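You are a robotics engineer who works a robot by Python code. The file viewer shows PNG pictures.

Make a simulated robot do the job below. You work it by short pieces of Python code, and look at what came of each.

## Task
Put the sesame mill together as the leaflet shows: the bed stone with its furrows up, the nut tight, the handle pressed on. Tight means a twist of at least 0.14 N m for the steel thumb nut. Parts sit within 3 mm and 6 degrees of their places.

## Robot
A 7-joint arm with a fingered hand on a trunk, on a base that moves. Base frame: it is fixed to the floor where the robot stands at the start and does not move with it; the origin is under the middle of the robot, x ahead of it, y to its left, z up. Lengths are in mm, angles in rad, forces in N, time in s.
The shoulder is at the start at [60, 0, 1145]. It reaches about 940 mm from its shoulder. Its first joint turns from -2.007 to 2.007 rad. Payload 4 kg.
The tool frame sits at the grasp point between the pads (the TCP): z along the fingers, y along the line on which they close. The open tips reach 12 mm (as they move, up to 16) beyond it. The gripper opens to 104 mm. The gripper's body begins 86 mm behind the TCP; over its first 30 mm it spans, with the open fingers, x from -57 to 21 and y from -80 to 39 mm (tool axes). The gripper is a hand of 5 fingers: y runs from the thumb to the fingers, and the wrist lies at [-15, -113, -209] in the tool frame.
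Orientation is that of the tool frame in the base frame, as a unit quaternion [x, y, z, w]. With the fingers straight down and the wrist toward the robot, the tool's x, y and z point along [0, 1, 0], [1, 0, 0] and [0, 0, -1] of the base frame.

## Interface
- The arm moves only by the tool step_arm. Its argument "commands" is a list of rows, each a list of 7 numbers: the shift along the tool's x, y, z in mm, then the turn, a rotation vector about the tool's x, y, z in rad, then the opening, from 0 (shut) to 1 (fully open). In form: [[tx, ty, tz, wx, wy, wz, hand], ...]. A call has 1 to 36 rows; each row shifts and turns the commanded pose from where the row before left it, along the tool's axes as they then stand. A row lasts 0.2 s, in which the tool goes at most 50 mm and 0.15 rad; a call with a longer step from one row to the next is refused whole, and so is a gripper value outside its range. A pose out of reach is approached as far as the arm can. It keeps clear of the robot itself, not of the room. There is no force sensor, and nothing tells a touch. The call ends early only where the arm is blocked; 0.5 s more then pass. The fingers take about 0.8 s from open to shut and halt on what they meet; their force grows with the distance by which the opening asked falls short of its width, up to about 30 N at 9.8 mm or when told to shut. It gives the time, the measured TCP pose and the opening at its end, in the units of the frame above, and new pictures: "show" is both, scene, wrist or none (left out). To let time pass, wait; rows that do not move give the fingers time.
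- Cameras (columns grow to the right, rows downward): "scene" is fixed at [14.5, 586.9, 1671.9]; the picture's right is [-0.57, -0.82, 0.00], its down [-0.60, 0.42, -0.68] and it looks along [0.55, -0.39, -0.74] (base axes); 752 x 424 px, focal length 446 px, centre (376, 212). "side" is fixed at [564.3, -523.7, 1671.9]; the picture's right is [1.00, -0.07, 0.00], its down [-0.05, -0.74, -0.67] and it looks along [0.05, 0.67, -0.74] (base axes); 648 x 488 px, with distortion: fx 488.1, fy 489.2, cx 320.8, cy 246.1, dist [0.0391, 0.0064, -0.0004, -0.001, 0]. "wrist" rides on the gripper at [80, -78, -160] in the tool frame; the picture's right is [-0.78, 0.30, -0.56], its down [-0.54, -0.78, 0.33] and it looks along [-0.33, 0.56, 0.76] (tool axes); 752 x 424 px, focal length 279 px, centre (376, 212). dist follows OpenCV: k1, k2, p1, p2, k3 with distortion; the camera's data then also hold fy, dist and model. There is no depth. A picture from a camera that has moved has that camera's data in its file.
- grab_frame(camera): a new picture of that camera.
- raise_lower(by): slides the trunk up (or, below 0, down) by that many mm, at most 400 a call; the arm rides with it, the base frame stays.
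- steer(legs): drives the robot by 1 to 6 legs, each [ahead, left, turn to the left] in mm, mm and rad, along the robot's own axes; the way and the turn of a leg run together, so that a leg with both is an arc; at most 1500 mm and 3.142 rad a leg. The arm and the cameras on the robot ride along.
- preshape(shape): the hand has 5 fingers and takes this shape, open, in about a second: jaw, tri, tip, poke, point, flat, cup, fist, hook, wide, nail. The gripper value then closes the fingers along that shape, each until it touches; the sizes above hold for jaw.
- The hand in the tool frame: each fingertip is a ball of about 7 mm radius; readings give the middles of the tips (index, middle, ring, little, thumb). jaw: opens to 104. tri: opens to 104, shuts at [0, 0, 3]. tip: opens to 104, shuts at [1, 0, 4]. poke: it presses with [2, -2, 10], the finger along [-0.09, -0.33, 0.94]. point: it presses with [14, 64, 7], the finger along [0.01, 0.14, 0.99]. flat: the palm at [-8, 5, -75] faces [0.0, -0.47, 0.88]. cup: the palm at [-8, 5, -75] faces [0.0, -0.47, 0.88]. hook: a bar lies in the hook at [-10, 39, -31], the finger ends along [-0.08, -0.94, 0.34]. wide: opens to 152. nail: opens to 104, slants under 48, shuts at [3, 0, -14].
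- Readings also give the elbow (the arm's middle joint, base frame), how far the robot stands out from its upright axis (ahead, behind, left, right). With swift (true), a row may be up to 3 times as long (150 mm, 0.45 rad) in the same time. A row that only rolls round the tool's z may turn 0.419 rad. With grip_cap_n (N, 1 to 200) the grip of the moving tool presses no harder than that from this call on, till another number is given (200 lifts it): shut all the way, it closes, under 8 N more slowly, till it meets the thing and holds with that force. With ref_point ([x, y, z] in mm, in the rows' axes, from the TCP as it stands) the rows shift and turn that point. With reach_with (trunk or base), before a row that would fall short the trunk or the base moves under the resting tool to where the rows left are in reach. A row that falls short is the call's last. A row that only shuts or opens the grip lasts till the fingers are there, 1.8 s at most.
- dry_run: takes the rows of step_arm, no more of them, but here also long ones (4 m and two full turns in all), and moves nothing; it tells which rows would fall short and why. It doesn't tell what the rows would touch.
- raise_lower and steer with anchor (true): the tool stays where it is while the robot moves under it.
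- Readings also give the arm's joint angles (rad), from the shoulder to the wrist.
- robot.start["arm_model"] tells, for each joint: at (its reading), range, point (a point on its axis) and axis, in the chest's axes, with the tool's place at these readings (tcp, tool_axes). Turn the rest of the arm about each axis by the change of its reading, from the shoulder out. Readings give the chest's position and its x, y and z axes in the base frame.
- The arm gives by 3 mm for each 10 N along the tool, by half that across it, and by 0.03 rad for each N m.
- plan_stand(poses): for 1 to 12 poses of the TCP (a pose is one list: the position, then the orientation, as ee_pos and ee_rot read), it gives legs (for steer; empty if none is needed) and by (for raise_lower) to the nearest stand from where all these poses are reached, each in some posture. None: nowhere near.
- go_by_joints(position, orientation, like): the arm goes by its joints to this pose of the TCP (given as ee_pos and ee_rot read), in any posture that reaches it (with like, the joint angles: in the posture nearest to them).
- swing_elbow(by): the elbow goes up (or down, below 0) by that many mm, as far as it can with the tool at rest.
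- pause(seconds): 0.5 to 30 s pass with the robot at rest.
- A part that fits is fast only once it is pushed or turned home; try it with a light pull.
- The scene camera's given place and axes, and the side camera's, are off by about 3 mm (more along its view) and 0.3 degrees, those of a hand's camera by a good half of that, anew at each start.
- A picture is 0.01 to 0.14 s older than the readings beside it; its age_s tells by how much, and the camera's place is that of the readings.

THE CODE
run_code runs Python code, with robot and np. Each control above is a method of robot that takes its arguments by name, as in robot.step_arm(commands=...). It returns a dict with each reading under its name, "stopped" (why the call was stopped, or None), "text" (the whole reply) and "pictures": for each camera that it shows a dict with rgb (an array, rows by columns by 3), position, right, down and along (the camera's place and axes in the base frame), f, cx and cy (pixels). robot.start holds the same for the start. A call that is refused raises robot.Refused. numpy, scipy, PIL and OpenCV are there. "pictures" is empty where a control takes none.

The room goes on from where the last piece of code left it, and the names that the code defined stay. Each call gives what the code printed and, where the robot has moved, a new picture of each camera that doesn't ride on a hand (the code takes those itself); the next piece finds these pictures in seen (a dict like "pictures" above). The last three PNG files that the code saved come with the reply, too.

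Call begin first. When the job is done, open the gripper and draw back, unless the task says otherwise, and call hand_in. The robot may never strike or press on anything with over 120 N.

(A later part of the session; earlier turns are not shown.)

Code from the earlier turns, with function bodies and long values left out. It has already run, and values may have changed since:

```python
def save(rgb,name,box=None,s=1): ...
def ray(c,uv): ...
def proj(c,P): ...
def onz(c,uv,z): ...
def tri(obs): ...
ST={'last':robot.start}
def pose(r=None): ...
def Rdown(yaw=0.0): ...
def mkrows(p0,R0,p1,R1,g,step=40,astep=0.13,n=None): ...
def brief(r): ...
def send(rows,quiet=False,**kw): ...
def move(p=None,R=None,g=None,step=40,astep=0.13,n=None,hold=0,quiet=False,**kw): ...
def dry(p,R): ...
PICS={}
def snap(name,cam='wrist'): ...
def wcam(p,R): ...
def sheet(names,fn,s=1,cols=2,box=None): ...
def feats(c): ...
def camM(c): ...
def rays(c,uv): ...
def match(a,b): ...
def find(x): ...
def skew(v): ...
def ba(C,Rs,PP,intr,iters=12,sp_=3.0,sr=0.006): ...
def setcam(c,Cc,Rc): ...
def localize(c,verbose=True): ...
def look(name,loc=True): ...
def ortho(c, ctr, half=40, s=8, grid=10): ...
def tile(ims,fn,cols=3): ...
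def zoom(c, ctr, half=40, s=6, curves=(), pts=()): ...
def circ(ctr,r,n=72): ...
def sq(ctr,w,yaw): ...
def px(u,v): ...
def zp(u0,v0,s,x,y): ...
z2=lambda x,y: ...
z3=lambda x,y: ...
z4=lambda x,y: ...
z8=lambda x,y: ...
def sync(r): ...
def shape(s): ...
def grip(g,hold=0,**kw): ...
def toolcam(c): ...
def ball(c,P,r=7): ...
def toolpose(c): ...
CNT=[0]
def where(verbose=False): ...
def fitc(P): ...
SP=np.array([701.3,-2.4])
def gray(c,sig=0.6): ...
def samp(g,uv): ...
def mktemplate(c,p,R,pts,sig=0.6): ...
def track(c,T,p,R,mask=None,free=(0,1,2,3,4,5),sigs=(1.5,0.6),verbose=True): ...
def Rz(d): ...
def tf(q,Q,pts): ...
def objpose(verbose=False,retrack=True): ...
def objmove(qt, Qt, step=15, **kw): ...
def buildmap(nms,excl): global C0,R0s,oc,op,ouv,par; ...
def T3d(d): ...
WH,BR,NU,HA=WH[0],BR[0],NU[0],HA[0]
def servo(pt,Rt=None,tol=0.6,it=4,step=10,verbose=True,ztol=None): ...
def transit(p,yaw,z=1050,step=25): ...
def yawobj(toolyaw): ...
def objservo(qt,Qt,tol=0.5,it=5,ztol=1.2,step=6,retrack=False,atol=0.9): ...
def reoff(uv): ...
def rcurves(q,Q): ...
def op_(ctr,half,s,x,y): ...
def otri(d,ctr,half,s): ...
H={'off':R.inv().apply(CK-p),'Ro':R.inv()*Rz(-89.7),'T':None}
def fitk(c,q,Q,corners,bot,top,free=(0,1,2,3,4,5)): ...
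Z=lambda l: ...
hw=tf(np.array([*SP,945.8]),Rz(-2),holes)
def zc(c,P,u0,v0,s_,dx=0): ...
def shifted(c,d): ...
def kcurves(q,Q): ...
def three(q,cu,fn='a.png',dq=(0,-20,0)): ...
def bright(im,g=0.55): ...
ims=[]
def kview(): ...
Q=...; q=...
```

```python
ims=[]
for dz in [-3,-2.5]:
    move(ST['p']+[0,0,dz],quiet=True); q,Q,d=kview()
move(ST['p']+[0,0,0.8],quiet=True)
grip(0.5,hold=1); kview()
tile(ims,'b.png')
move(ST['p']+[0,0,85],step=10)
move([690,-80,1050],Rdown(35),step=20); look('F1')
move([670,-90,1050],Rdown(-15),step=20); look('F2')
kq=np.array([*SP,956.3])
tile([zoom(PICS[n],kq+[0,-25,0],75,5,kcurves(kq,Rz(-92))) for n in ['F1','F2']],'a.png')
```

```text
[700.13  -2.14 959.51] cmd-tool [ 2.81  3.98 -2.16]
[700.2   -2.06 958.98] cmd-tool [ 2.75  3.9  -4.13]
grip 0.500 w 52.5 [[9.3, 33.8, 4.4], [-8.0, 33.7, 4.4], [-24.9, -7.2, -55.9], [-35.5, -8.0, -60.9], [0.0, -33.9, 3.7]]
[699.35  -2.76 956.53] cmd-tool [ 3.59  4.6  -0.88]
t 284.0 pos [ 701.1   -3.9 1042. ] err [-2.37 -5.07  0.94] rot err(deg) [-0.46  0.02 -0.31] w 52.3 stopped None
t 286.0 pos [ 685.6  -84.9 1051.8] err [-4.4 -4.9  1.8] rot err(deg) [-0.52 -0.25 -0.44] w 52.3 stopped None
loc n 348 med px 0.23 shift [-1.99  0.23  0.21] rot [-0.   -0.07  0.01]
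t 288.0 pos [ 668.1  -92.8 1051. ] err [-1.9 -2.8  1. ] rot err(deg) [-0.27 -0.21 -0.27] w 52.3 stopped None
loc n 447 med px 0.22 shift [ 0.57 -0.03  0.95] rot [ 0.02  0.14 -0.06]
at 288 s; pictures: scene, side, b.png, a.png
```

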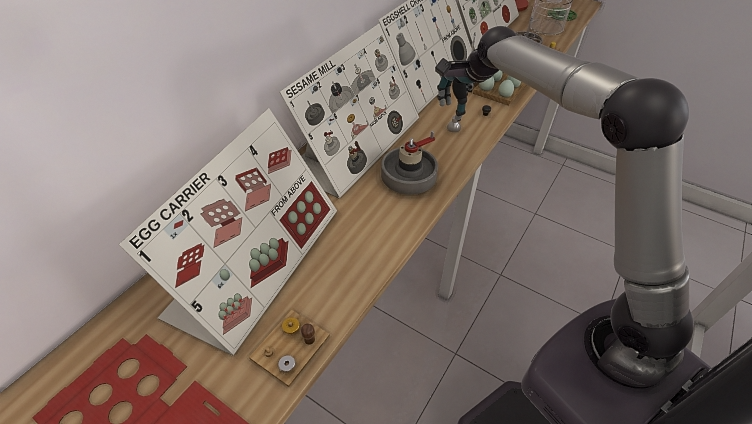

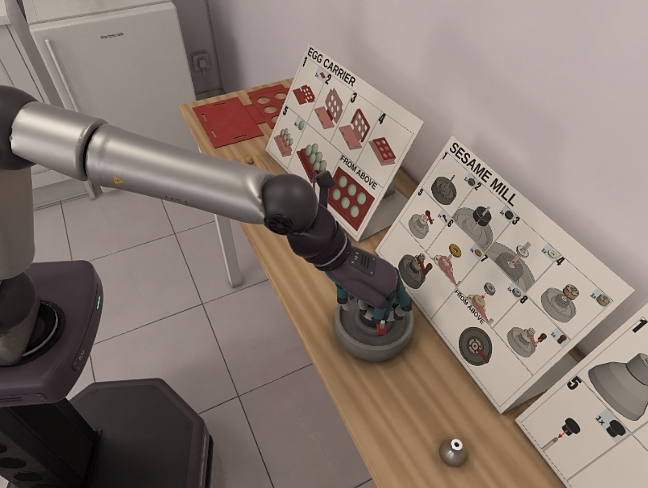

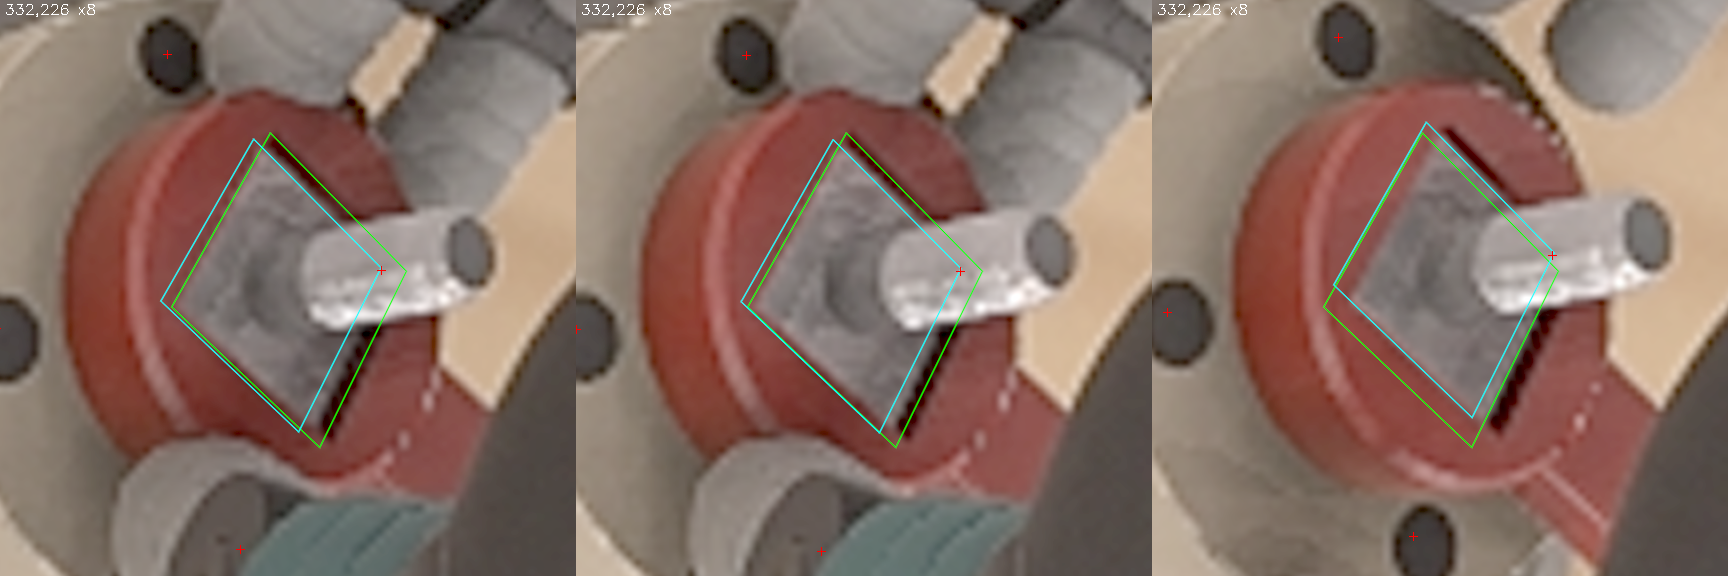

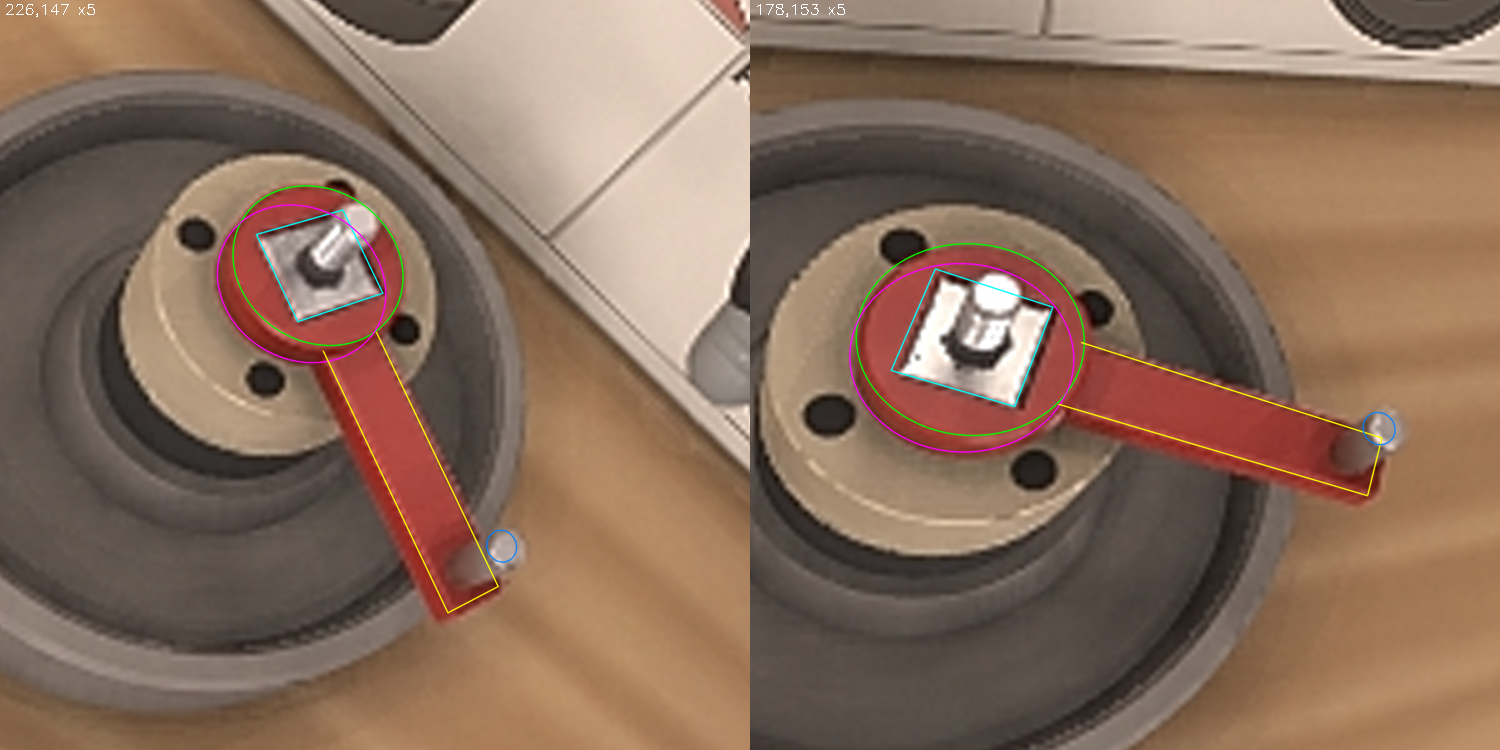

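```python
move([660,-40,1060],Rdown(10),step=20,quiet=True)
transit([BR[0],BR[1]],75)
grip(0.46,grip_cap_n=6)
move([BR[0],BR[1],935],step=15)
servo([BR[0],BR[1],925],Rdown(75),tol=0.8)
move(ST['p']+[0,0,-30],step=8); where(); a=zoom(ST['c'],BR,110,3,[circ(BR,17)])
move(ST['p']+[0,0,-20],step=6)
p,R=servo([BR[0],BR[1],872.8],Rdown(75),tol=0.7,ztol=0.7)
c=ST['c'];localize(c);print(ST['last']['fingertips'])
tile([a,zoom(c,BR,60,6,[circ(BR,17),circ(BR,4.7)])],'a.png')
```

```text
t 296.0 pos [ 468.9  467.6 1047. ] err [-2.85 -2.89 -3.  ] rot err(deg) [-0.23  0.03 -0.4 ] w 52.3 stopped None
grip 0.460 w 48.1 [[8.9, 30.3, 3.6], [-8.8, 31.2, 3.3], [-25.1, -6.6, -55.6], [-35.5, -8.0, -60.9], [0.4, -32.2, 3.0]]
t 300.0 pos [470.8 468.4 931.3] err [-0.95 -2.09 -3.7 ] rot err(deg) [-0.24 -0.08 -0.4 ] w 48.2 stopped None
 servo [470.24 467.73 932.81] e [ 1.51  2.76 -7.81] [ 0.17 -0.09  0.44]
 servo [472.53 469.83 924.58] e [-0.79  0.67  0.42] [ 0.22 -0.16  0.41]
 servo [472.33 469.93 924.49] e [-0.58  0.56  0.51] [ 0.15 -0.08  0.42]
 servo [472.96 471.66 924.49] e [-1.21 -1.17  0.51] [ 0.18 -0.09  0.43]
 servo [472.47 470.1  925.14] e [-0.72  0.39 -0.14] [ 0.1  -0.04  0.35]
t 303.3 pos [471.9 467.9 896.1] err [ 0.71 -5.4  -2.24] rot err(deg) [-0.24 -0.08 -0.4 ] w 48.2 stopped None
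t 304.6 pos [471.8 470.4 874.8] err [ 0.61 -2.9  -3.54] rot err(deg) [-0.24 -0.08 -0.4 ] w 48.2 stopped None
 servo [471.24 470.39 875.33] e [ 0.51  0.1  -2.53] [0.11 0.1  0.4 ]
 servo [472.11 471.27 873.04] e [-0.36 -0.78 -0.24] [0.12 0.08 0.42]
 servo [471.9  471.13 873.35] e [-0.15 -0.64 -0.55] [ 0.18 -0.01  0.4 ]
loc n 56 med px 0.39 shift [ 0.71 -0.69  1.15] rot [ 0.09  0.06 -0.06]
[[8.9, 30.3, 3.6], [-8.8, 31.2, 3.3], [-25.1, -6.6, -55.6], [-35.5, -8.0, -60.9], [0.4, -32.2, 3.0]]
at 305 s; pictures: scene, side, a.png
```

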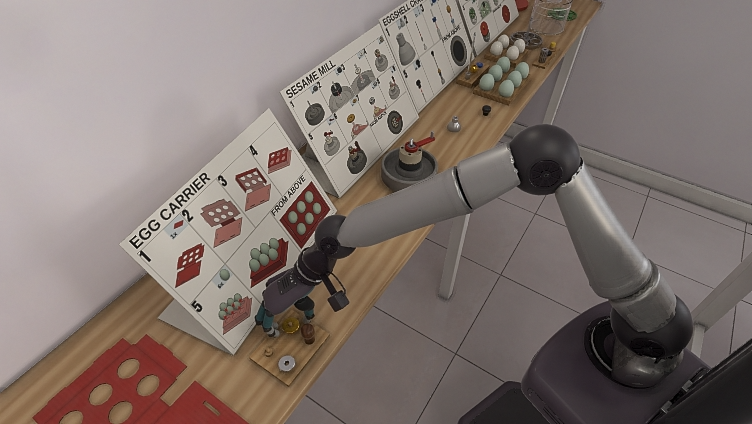

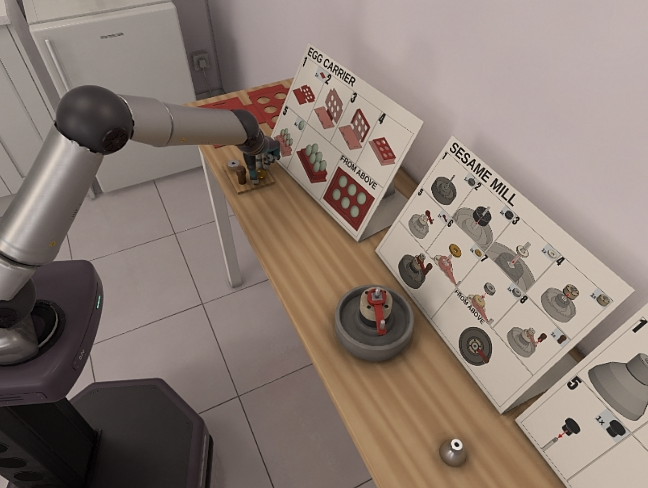

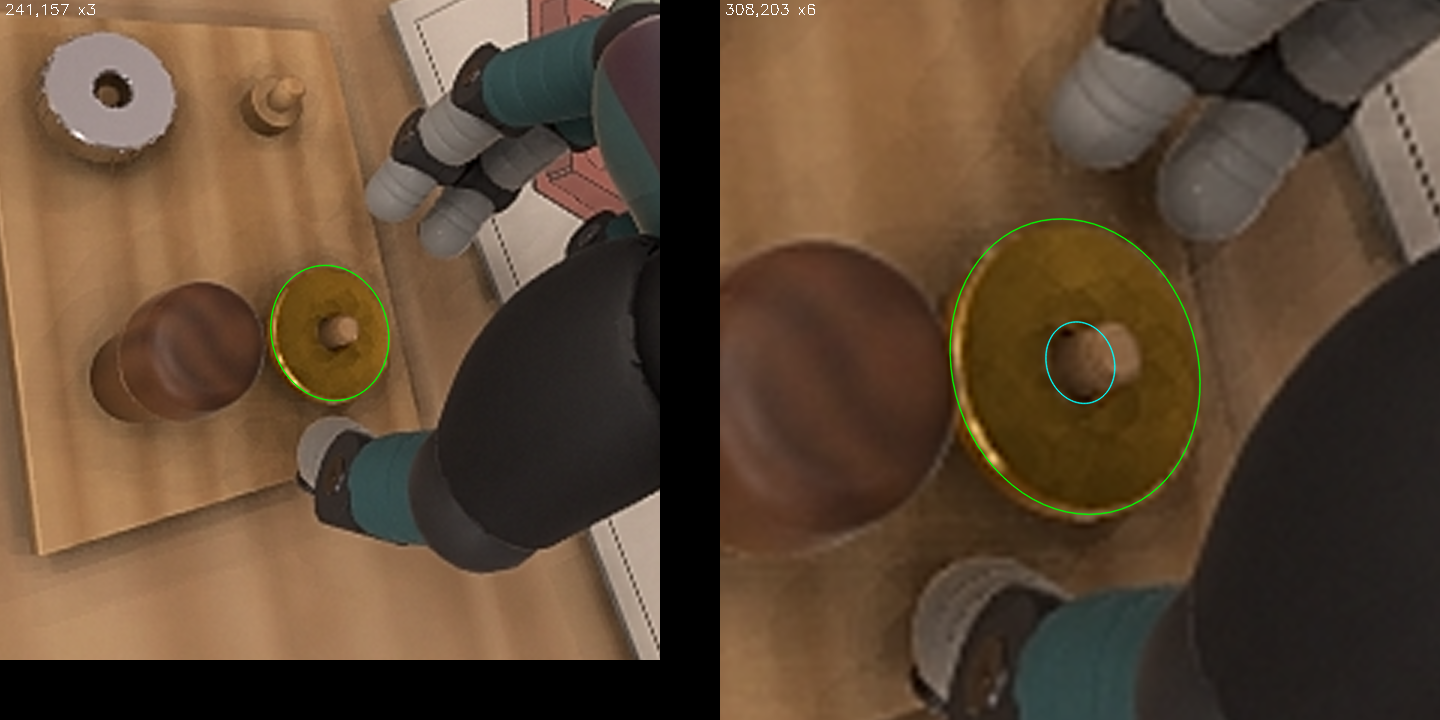

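```python
move(ST['p']+[0,-0.4,-0.4],quiet=True)
grip(0.0,hold=2,grip_cap_n=6); p,R=where(True); c=ST['c']
def wcurves(q,Q,r=17): return [tf(q,Q,circ([0,0,0],r)),tf(q,Q,circ([0,0,0],4.7))]
a=zoom(c,BR,40,8,wcurves(BR,Rz(0)))
H={'off':R.inv().apply(BR-p),'Ro':R.inv(),'T':None};print(H['off'])
move(ST['p']+[0,0,16],step=4); q,Q,p,R=objpose(); print(ST['last']['fingertips'])
b=zoom(ST['c'],q,40,8,wcurves(q,Q))
tile([a,b],'a.png')
```

```text
grip 0.000 w 28.9 [[8.5, 19.7, 4.1], [-7.5, 21.3, 4.6], [-25.0, -6.6, -60.8], [-35.9, -7.5, -66.5], [0.1, -23.7, 2.7]]
loc n 58 med px 0.37 shift [ 1.18  0.26 -0.25] rot [ 0.19  0.28 -0.04]
[ 0.62 -0.2   1.2 ]
t 309.2 pos [471.6 469.2 888. ] err [ 0.19 -3.18 -3.22] rot err(deg) [-0.24 -0.08 -0.4 ] w 29.3 stopped None
[[8.2, 20.2, 4.3], [-8.0, 20.1, 4.0], [-24.6, -4.6, -65.0], [-37.9, -5.4, -69.8], [0.6, -20.8, 3.6]]
at 309 s; pictures: scene, side, a.png
```

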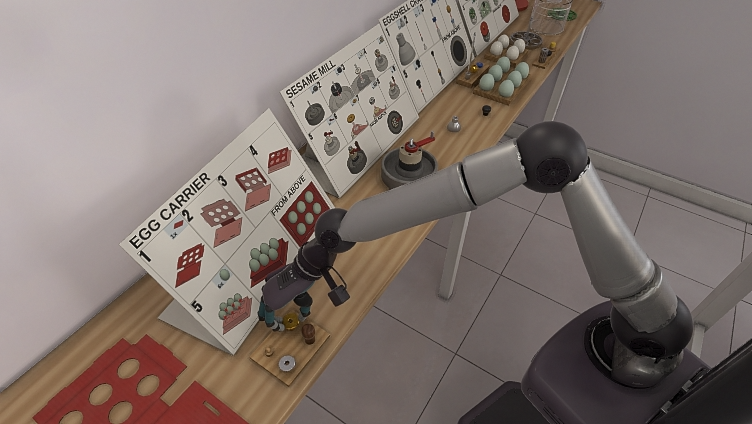

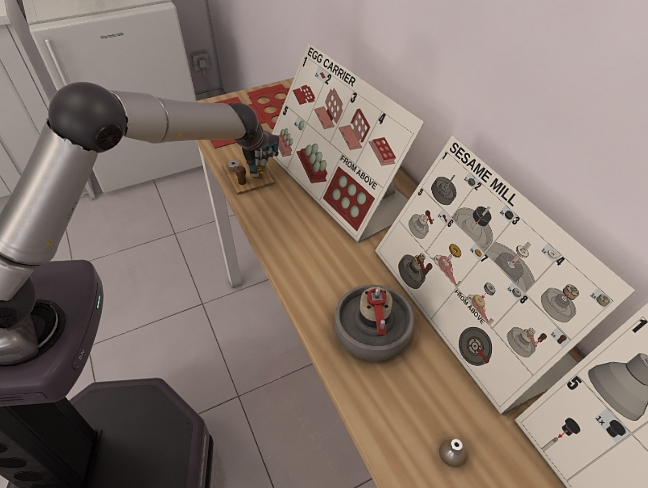

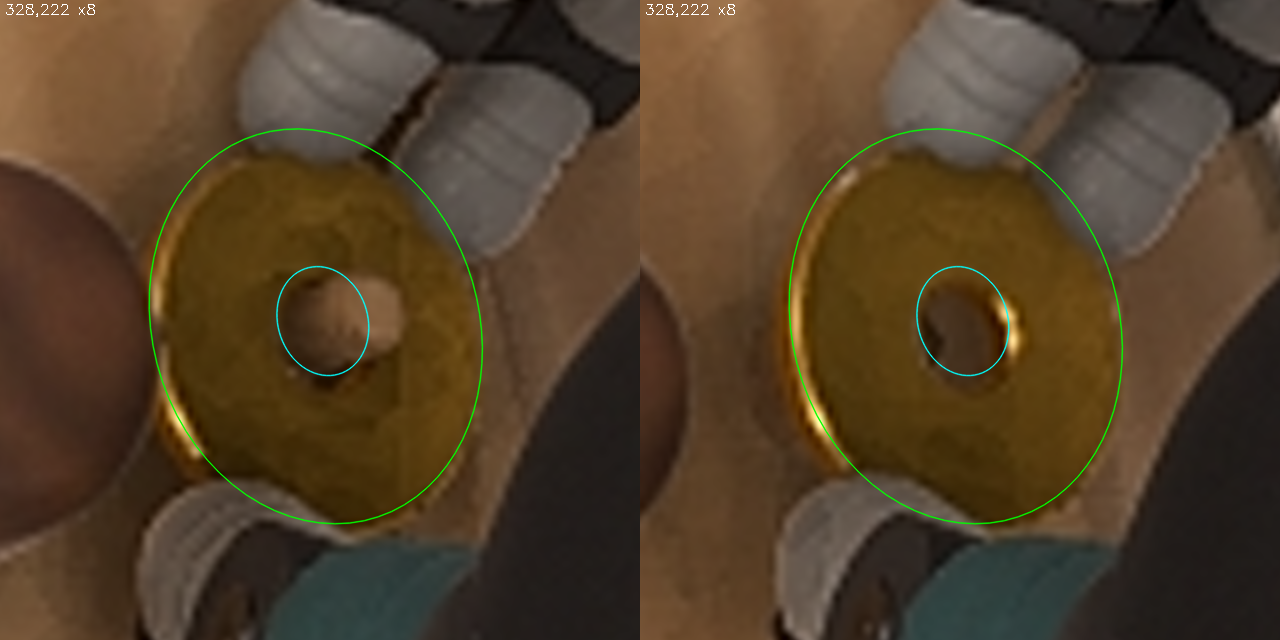

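```python
reoff(zp(328,222,8,967-640,334))
transit(SP,15)
where();objmove([*SP,1000],yawobj(15),step=10)
q,Q=objservo([*SP,990],yawobj(15));c=ST['c']
tile([bright(zoom(c,q,45,8,wcurves(q,Q)+[circ([*SP,979],3)],hw),.7)],'a.png')
```

```text
off [-0.19 -1.12  1.2 ]
t 318.3 pos [ 698.6   -7.4 1050.2] err [-2.7 -5.   0.2] rot err(deg) [-0.34  0.12 -0.46] w 27.5 stopped None
t 320.0 pos [703.1  -1.1 998.8] err [-1.85 -4.63 -1.39] rot err(deg) [-0.23 -0.28 -0.27] w 27.0 stopped None
 obj [701.81  -1.66 997.77] e [-0.51 -0.74 -7.77] [-0.1   0.14 -0.09]
 obj [701.33  -2.6  991.26] e [-0.03  0.2  -1.26] [-0.07  0.11 -0.03]
 obj [701.46  -1.47 990.2 ] e [-0.16 -0.93 -0.2 ] [-0.05  0.1  -0.06]
 obj [701.2   -1.43 990.62] e [ 0.1  -0.97 -0.62] [-0.05  0.09 -0.05]
 obj [701.14  -2.43 990.1 ] e [ 0.16  0.03 -0.1 ] [-0.05  0.11 -0.04]
at 322 s; pictures: scene, side, a.png
```

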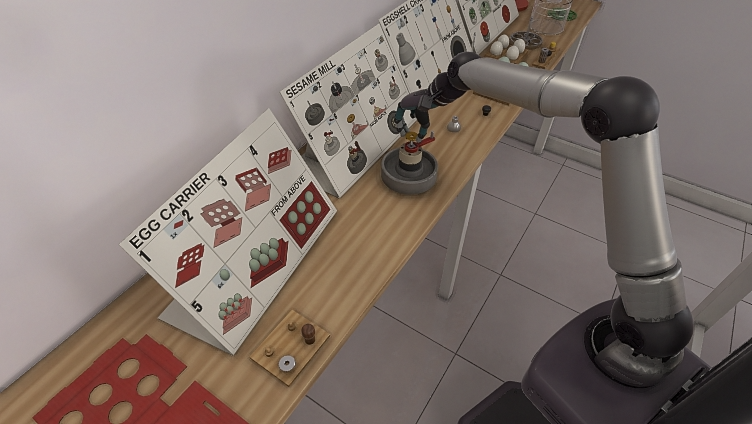

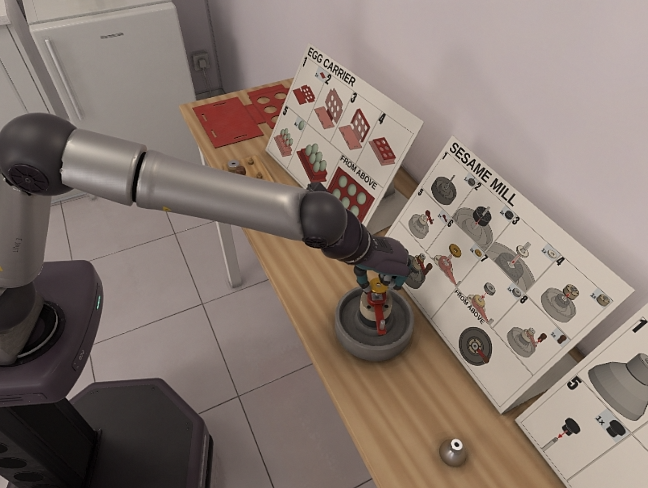

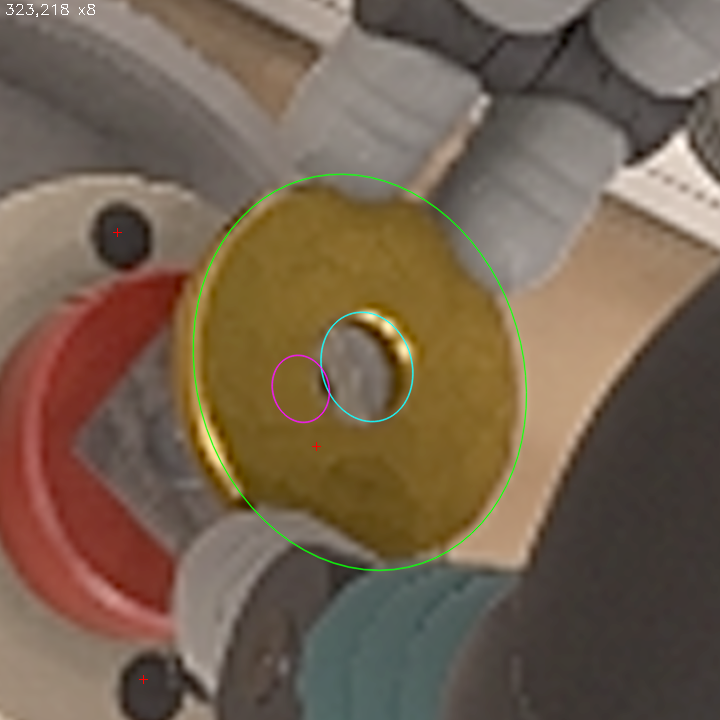

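```python
ims=[]
for z in [983,975]:
    move(ST['p']+np.r_[0.6*(SP-q[:2]),z-q[2]],step=3,quiet=True);q,Q,p,R=objpose();c=ST['c'];print(q,ST['p']-p,ST['last']['fingertips'])
    ims.append(bright(zoom(c,q,40,8,wcurves(q,Q)+[circ([*SP,979],3)]),.7))
tile(ims,'a.png')
```

```text
[701.16  -2.49 982.86] [ 2.27  3.53 -0.31] [[7.7, 20.0, 2.5], [-7.8, 20.0, 4.5], [-25.5, -4.6, -66.2], [-36.9, -6.3, -71.2], [1.2, -23.2, 3.6]]
[700.16  -2.81 974.7 ] [ 3.36  3.91 -0.  ] [[7.7, 20.0, 2.5], [-7.8, 20.0, 4.5], [-25.5, -4.6, -66.2], [-36.9, -6.3, -71.2], [1.1, -22.1, 3.3]]
at 325 s; pictures: scene, side, a.png
```

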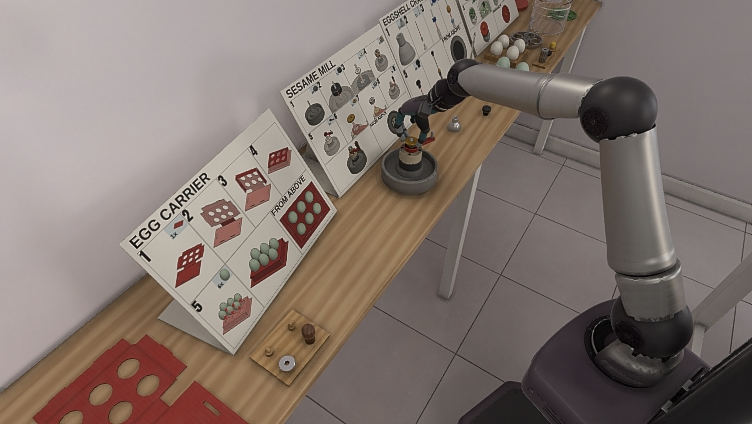

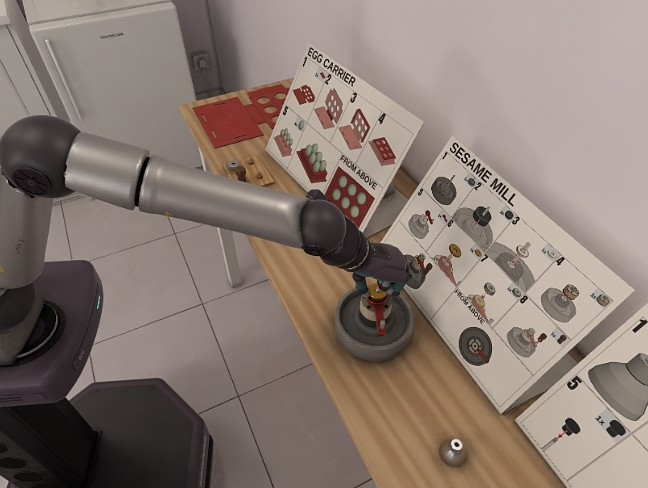

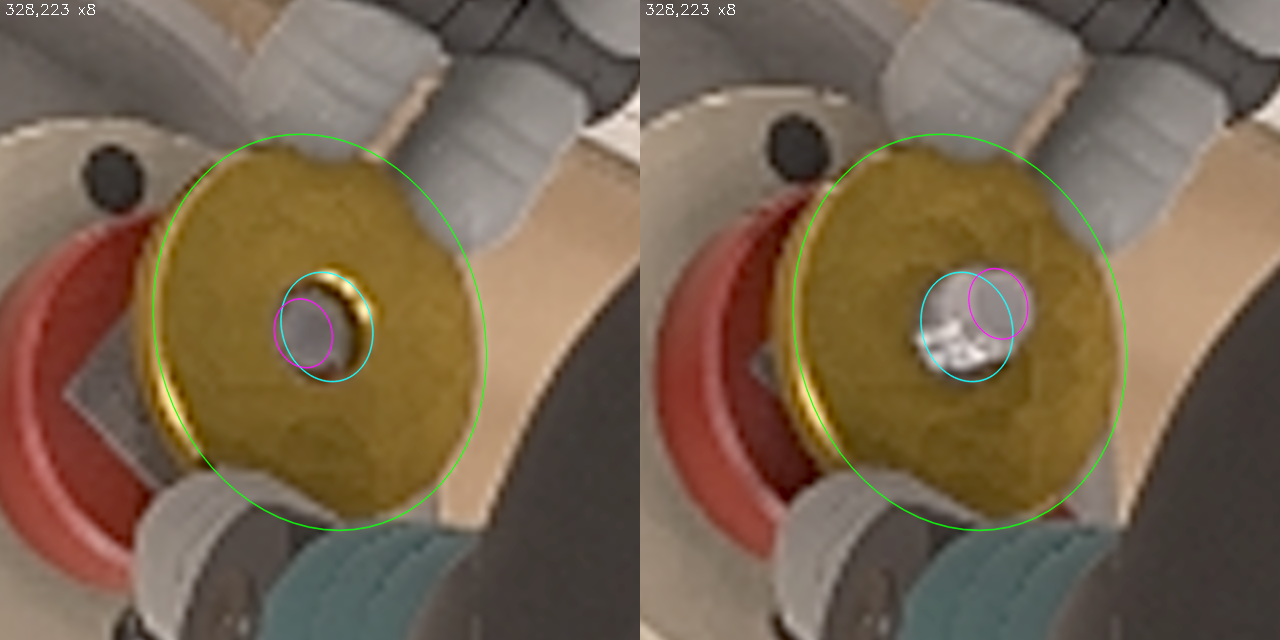

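```python
move(ST['p']+np.r_[0.6*(SP-q[:2]),961.5-q[2]],step=3,quiet=True);q,Q,p,R=objpose();print(q,ST['p']-p)
grip(0.5,hold=2)
move(ST['p']+[0,0,85],step=10)
move([690,-80,1050],Rdown(35),step=20); look('F3')
move([670,-60,1050],Rdown(-5),step=20); look('F4')
bq=np.array([*SP,959.5])
tile([zoom(PICS[n],bq,45,8,wcurves(bq,Rz(0))+[circ([*SP,979],3)]) for n in ['F3','F4']],'a.png')
move([SP[0],SP[1],1060],Rdown(0),step=20); print(ST['last']['text'])
for sgn in (1,-1):
    rows=[[0,0,85,0,0,0,.5]]+[[0,0,0,0,0,sgn*np.radians(10),.5]]*16
    print(robot.dry_run(commands=rows)['text'])
```

```text
[701.08  -2.95 963.59] [ 3.13  4.3  -2.09]
grip 0.500 w 51.4 [[8.7, 33.5, 4.1], [-8.3, 32.7, 4.0], [-24.8, -6.1, -56.1], [-35.9, -7.6, -62.2], [0.1, -34.4, 3.0]]
t 329.8 pos [ 702.7   -2.1 1046.8] err [-2.53 -3.92 -0.9 ] rot err(deg) [-0.23 -0.28 -0.27] w 51.4 stopped None
t 331.4 pos [ 684.8  -83.1 1051.8] err [-5.2 -3.1  1.8] rot err(deg) [-0.52 -0.25 -0.28] w 51.4 stopped None
loc n 356 med px 0.23 shift [-0.49  0.01 -0.7 ] rot [0.08 0.   0.09]
t 333.3 pos [ 667.7  -64.9 1048.6] err [-2.3 -4.9 -1.4] rot err(deg) [-0.26 -0.39 -0.27] w 51.4 stopped None
loc n 506 med px 0.21 shift [ 0.05  0.3  -0.62] rot [ 0.01  0.02 -0.09]
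t 334.6 pos [ 698.2   -6.3 1058.6] err [-3.1 -3.9 -1.4] rot err(deg) [-0.49  0.16 -0.65] w 51.4 stopped None
t: 334.6
ee_pos: [698.2, -6.3, 1058.6]
ee_rot: [0.711, 0.703, -0.004, 0.002]
width: 51.4
shape: tri
fingertips: [[8.7, 33.5, 4.1], [-8.3, 32.7, 4.0], [-24.8, -6.1, -56.1], [-35.9, -7.6, -62.2], [0.1, -34.4, 3.0]]
joint angles: [-0.077, 0.534, -0.183, 1.178, 0.157, 0.796, -0.117]
elbow: [237.6, 13.8, 1316.2]
joints allow a turn about the tool's z of: [1.745, -1.396]
trunk travel left (down, up): [-595.0, 395.0]
robot x, y, heading: [-0.4, -1.0, -0.001]
stands out: [765.0, 276.0, 276.0, 276.0]
chest position: [2.9, 0.8, 1014.4]
chest axes: [[1.0, 0.0, -0.0018], [0.0, 1.0, -0.0007], [0.0018, 0.0007, 1.0]]
would fall short: row 13, 14, 15, 16, 17 (row 13: joint 6 at its end (1 is at the shoulder); short by 3.0 mm and 0.087 rad; no clear posture reaches the last pose from here; it does with the base 100.0 mm ahead and 0.0 to the left and the trunk moved by 150.0; with reach_with the robot looks for a place from which the rows are in reach)
fingertips at the last pose, as now bent (base frame): [[670.0, -26.0, 971.0], [664.0, -9.0, 971.0], [696.0, 19.0, 1031.0], [694.0, 30.0, 1037.0], [731.0, 5.0, 972.0]]
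would fall short: row 12, 13, 14, 15, 16, 17 (row 12: joint 4 at its end (1 is at the shoulder); short by 1.0 mm and 0.175 rad; no clear posture reaches the last pose from here; it does with the base 100.0 mm ahead and 0.0 to the left and the trunk moved by 150.0; with reach_with the robot looks for a place from which the rows are in reach)
fingertips at the last pose, as now bent (base frame): [[664.0, -4.0, 971.0], [670.0, 13.0, 971.0], [713.0, 14.0, 1031.0], [718.0, 24.0, 1037.0], [731.0, -19.0, 972.0]]
at 335 s; pictures: scene, side, a.png
```

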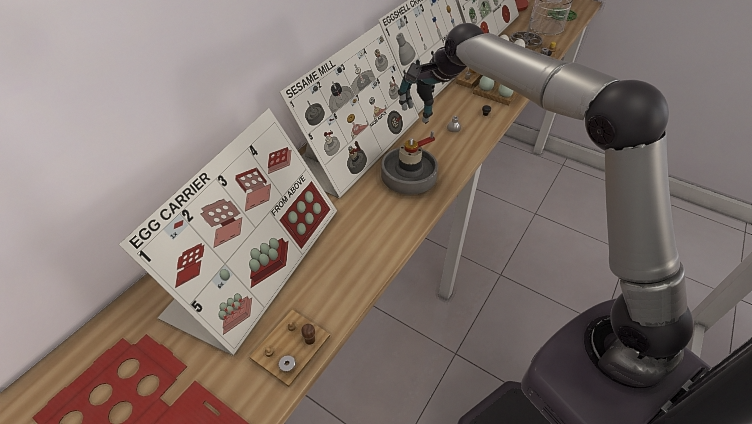

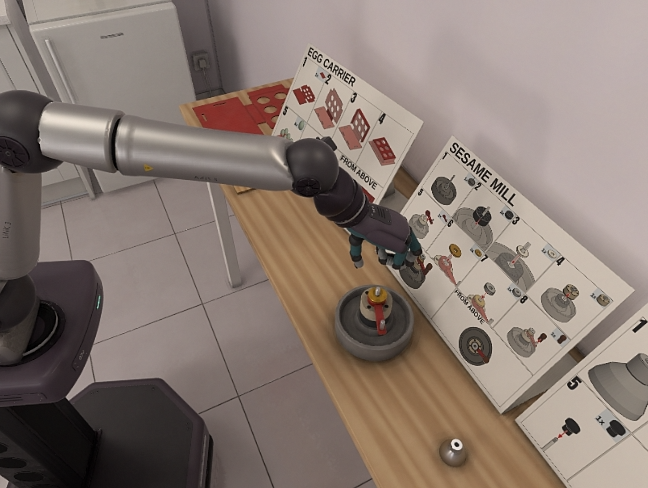

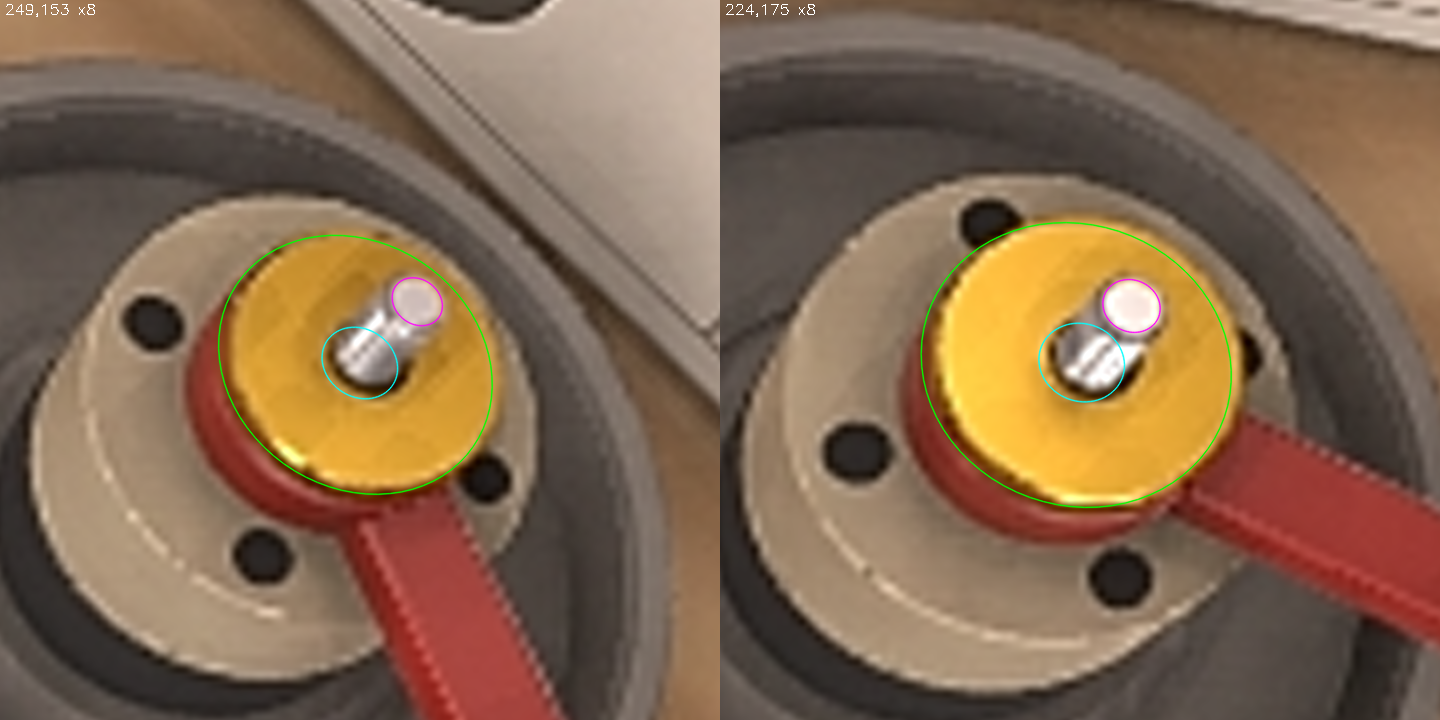

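```python
F3,F4=PICS['F3'],PICS['F4']
print('washer',tri([(F3,zp(249,153,8,369,361)),(F4,zp(224,175,8,1092-720,360))]))
print('tip',tri([(F3,zp(249,153,8,418,300)),(F4,zp(224,175,8,1131-720,305))]))
for a,b in [((154,324),(857,452)),((262,555),(1120,577))]:
    print('feed hole',tri([(F3,zp(249,153,8,*a)),(F4,zp(224,175,8,b[0]-720,b[1]))]))
# leaflet, rectified
L1=PICS['L1']
a=zoom(L1,(165,305),50,9); b=zoom(PICS['L2'],(40,240),50,9)
tile([a,b],'a.png')
```

```text
washer (array([701.23,  -3.12, 961.7 ]), array([0.12, 0.12]))
tip (array([701.29,  -2.36, 979.22]), array([0.07, 0.07]))
feed hole (array([685.45,  13.39, 947.09]), array([0.05, 0.05]))
feed hole (array([684.29, -18.16, 947.47]), array([0.03, 0.03]))
at 335 s; pictures: a.png
```

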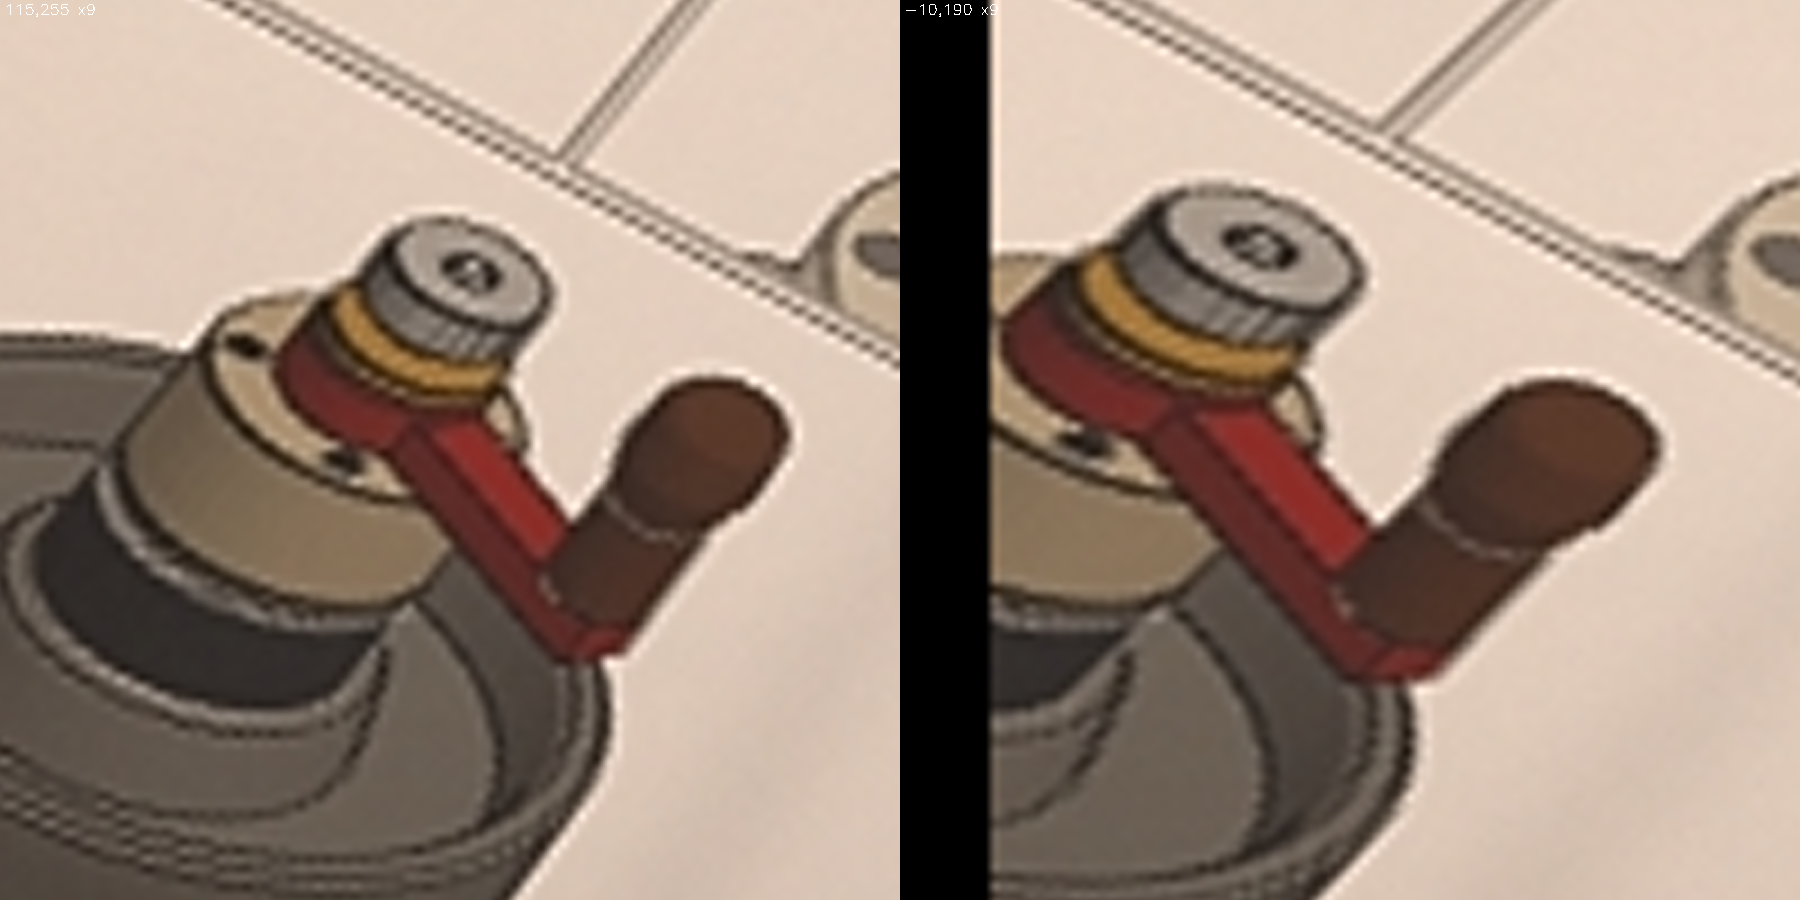

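View /workdir/runs/start0/a.png

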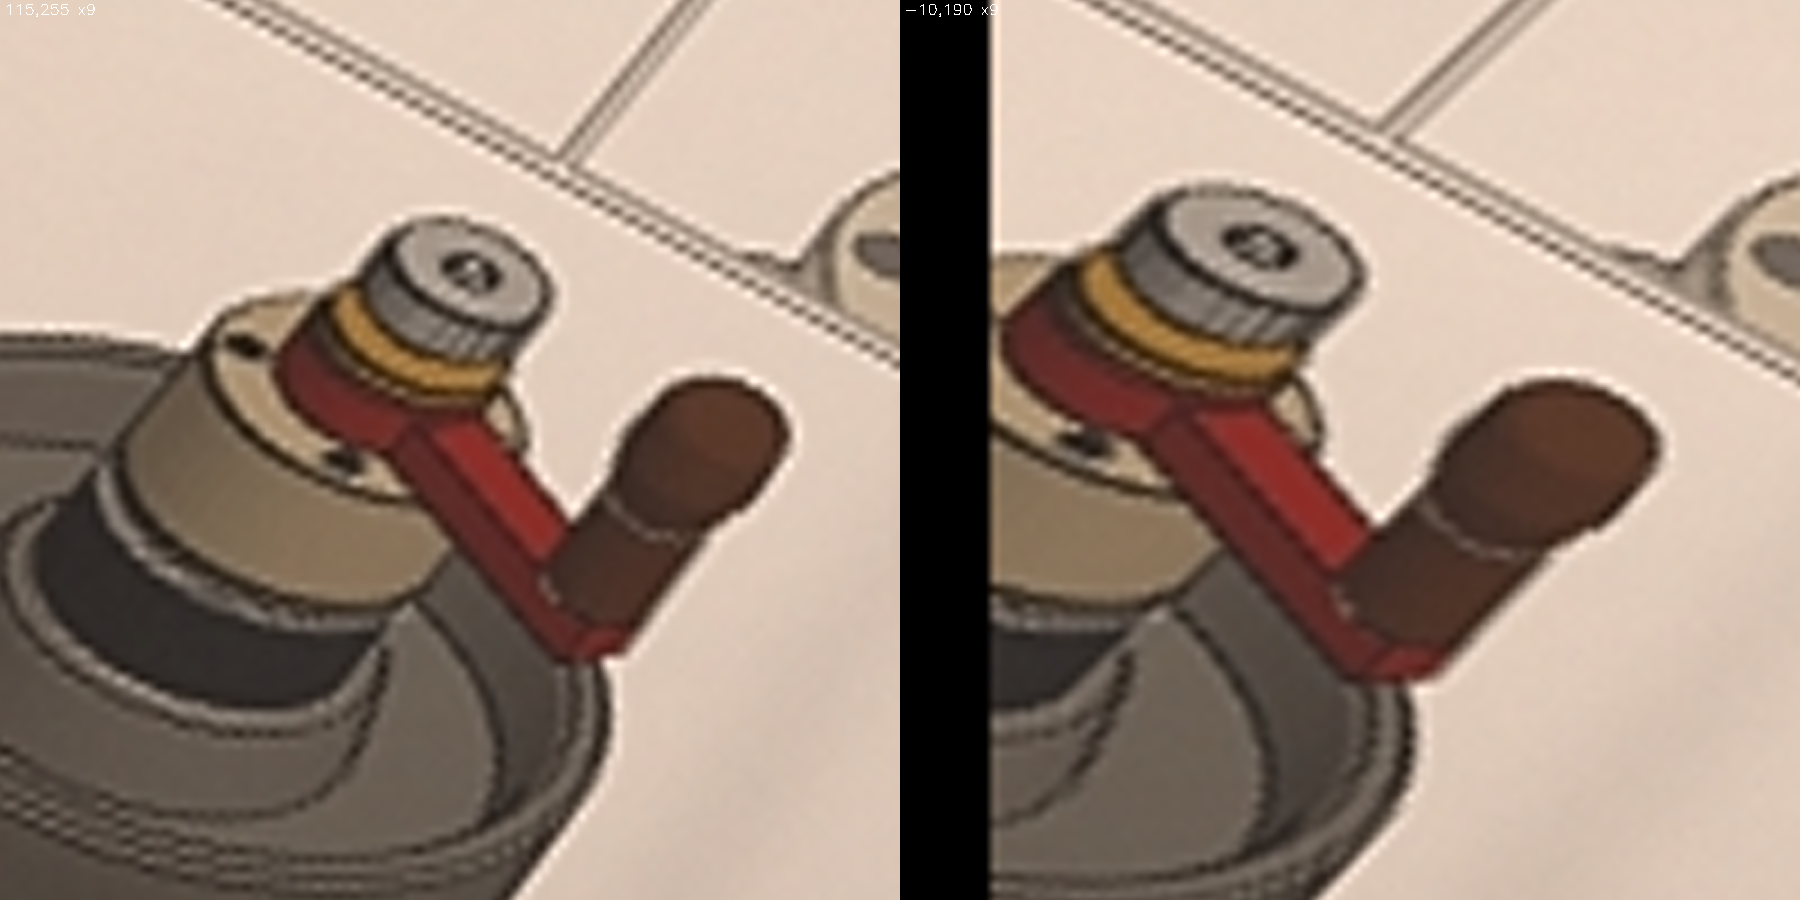

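```python
move([SP[0]+3,SP[1]+4,1030],Rdown(0),step=15,quiet=True)
for y in [30,60,80,60,40,20,0,-20,-40,-60,-30,0]:
    t0=ST['last']['t'];move(R=Rdown(y),astep=0.09,quiet=True);p,R=where()
    print(y,'dt %.1f'%(ST['last']['t']-t0),p-ST['p'],pose()[0]-ST['p'],np.degrees((R*ST['R'].inv()).as_rotvec()),ST['last']['joint angles'],ST['last']['elbow'])
```

```text
30 dt 1.8 [-4.15 -4.22  0.12] [-3.1 -4.2 -0.1] [-0.22 -0.15 -0.5 ] [0.19, 0.63, 0.106, 1.108, 0.387, 0.899, -0.803] [264.2, -35.7, 1298.4]
60 dt 1.8 [-4.02 -4.17 -0.1 ] [-2.6 -4.6  0.2] [-0.09 -0.21 -0.35] [0.293, 0.82, 0.272, 0.805, 0.405, 1.281, -1.243] [302.3, -74.5, 1253.5]
80 dt 1.4 [-4.51 -5.55 -1.54] [-3.  -5.  -0.7] [ 0.01 -0.36 -0.19] [0.264, 1.005, 0.328, 0.476, 0.365, 1.611, -1.457] [345.2, -76.5, 1200.7]
60 dt 1.5 [-4.19 -3.22 -0.83] [-4.1 -4.2  0.3] [-0.13 -0.14 -0.26] [0.295, 0.822, 0.283, 0.808, 0.398, 1.278, -1.241] [304.8, -73.9, 1255.4]
40 dt 1.2 [-3.87 -4.31 -1.79] [-3.4 -4.  -1.6] [-0.34 -0.02 -0.4 ] [0.251, 0.686, 0.192, 1.026, 0.393, 1.007, -0.963] [274.8, -54.6, 1286.1]
20 dt 1.4 [-2.88 -4.96 -0.82] [-2.8 -3.7 -0. ] [-0.26 -0.01 -0.46] [0.129, 0.595, 0.045, 1.166, 0.321, 0.808, -0.597] [253.0, -24.6, 1305.8]
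0 dt 1.4 [-2.35 -5.77  0.68] [-2.3 -5.8 -0. ] [-0.53 -0.12 -0.52] [-0.08, 0.557, -0.18, 1.229, 0.164, 0.716, -0.122] [243.8, 14.2, 1312.4]
-20 dt 1.4 [-3.16 -4.83  0.84] [-1.9 -4.1  1.1] [-0.18  0.09 -0.35] [-0.298, 0.588, -0.421, 1.218, 0.01, 0.763, 0.365] [246.2, 57.1, 1305.2]
-40 dt 1.4 [-3.73 -5.44  0.64] [-2.4 -4.3  1. ] [-0.36 -0.01 -0.28] [-0.447, 0.674, -0.607, 1.138, -0.077, 0.922, 0.778] [259.1, 96.7, 1287.4]
-60 dt 1.2 [-3.18 -5.42  0.53] [-1.6 -4.   0.8] [-0.43  0.17 -0.52] [-0.501, 0.81, -0.744, 0.97, -0.058, 1.176, 1.093] [281.7, 118.8, 1258.0]
-30 dt 1.8 [-2.66 -5.66  0.82] [-0.3 -4.5  0.2] [-0.31 -0.2  -0.44] [-0.4, 0.632, -0.548, 1.19, -0.024, 0.822, 0.576] [252.5, 78.9, 1300.4]
0 dt 1.7 [-2.78 -4.49  0.23] [-2.5 -5.2  0.8] [-0.26 -0.26 -0.34] [-0.086, 0.555, -0.187, 1.236, 0.18, 0.709, -0.133] [244.7, 16.4, 1315.4]
at 354 s; pictures: scene, side
```

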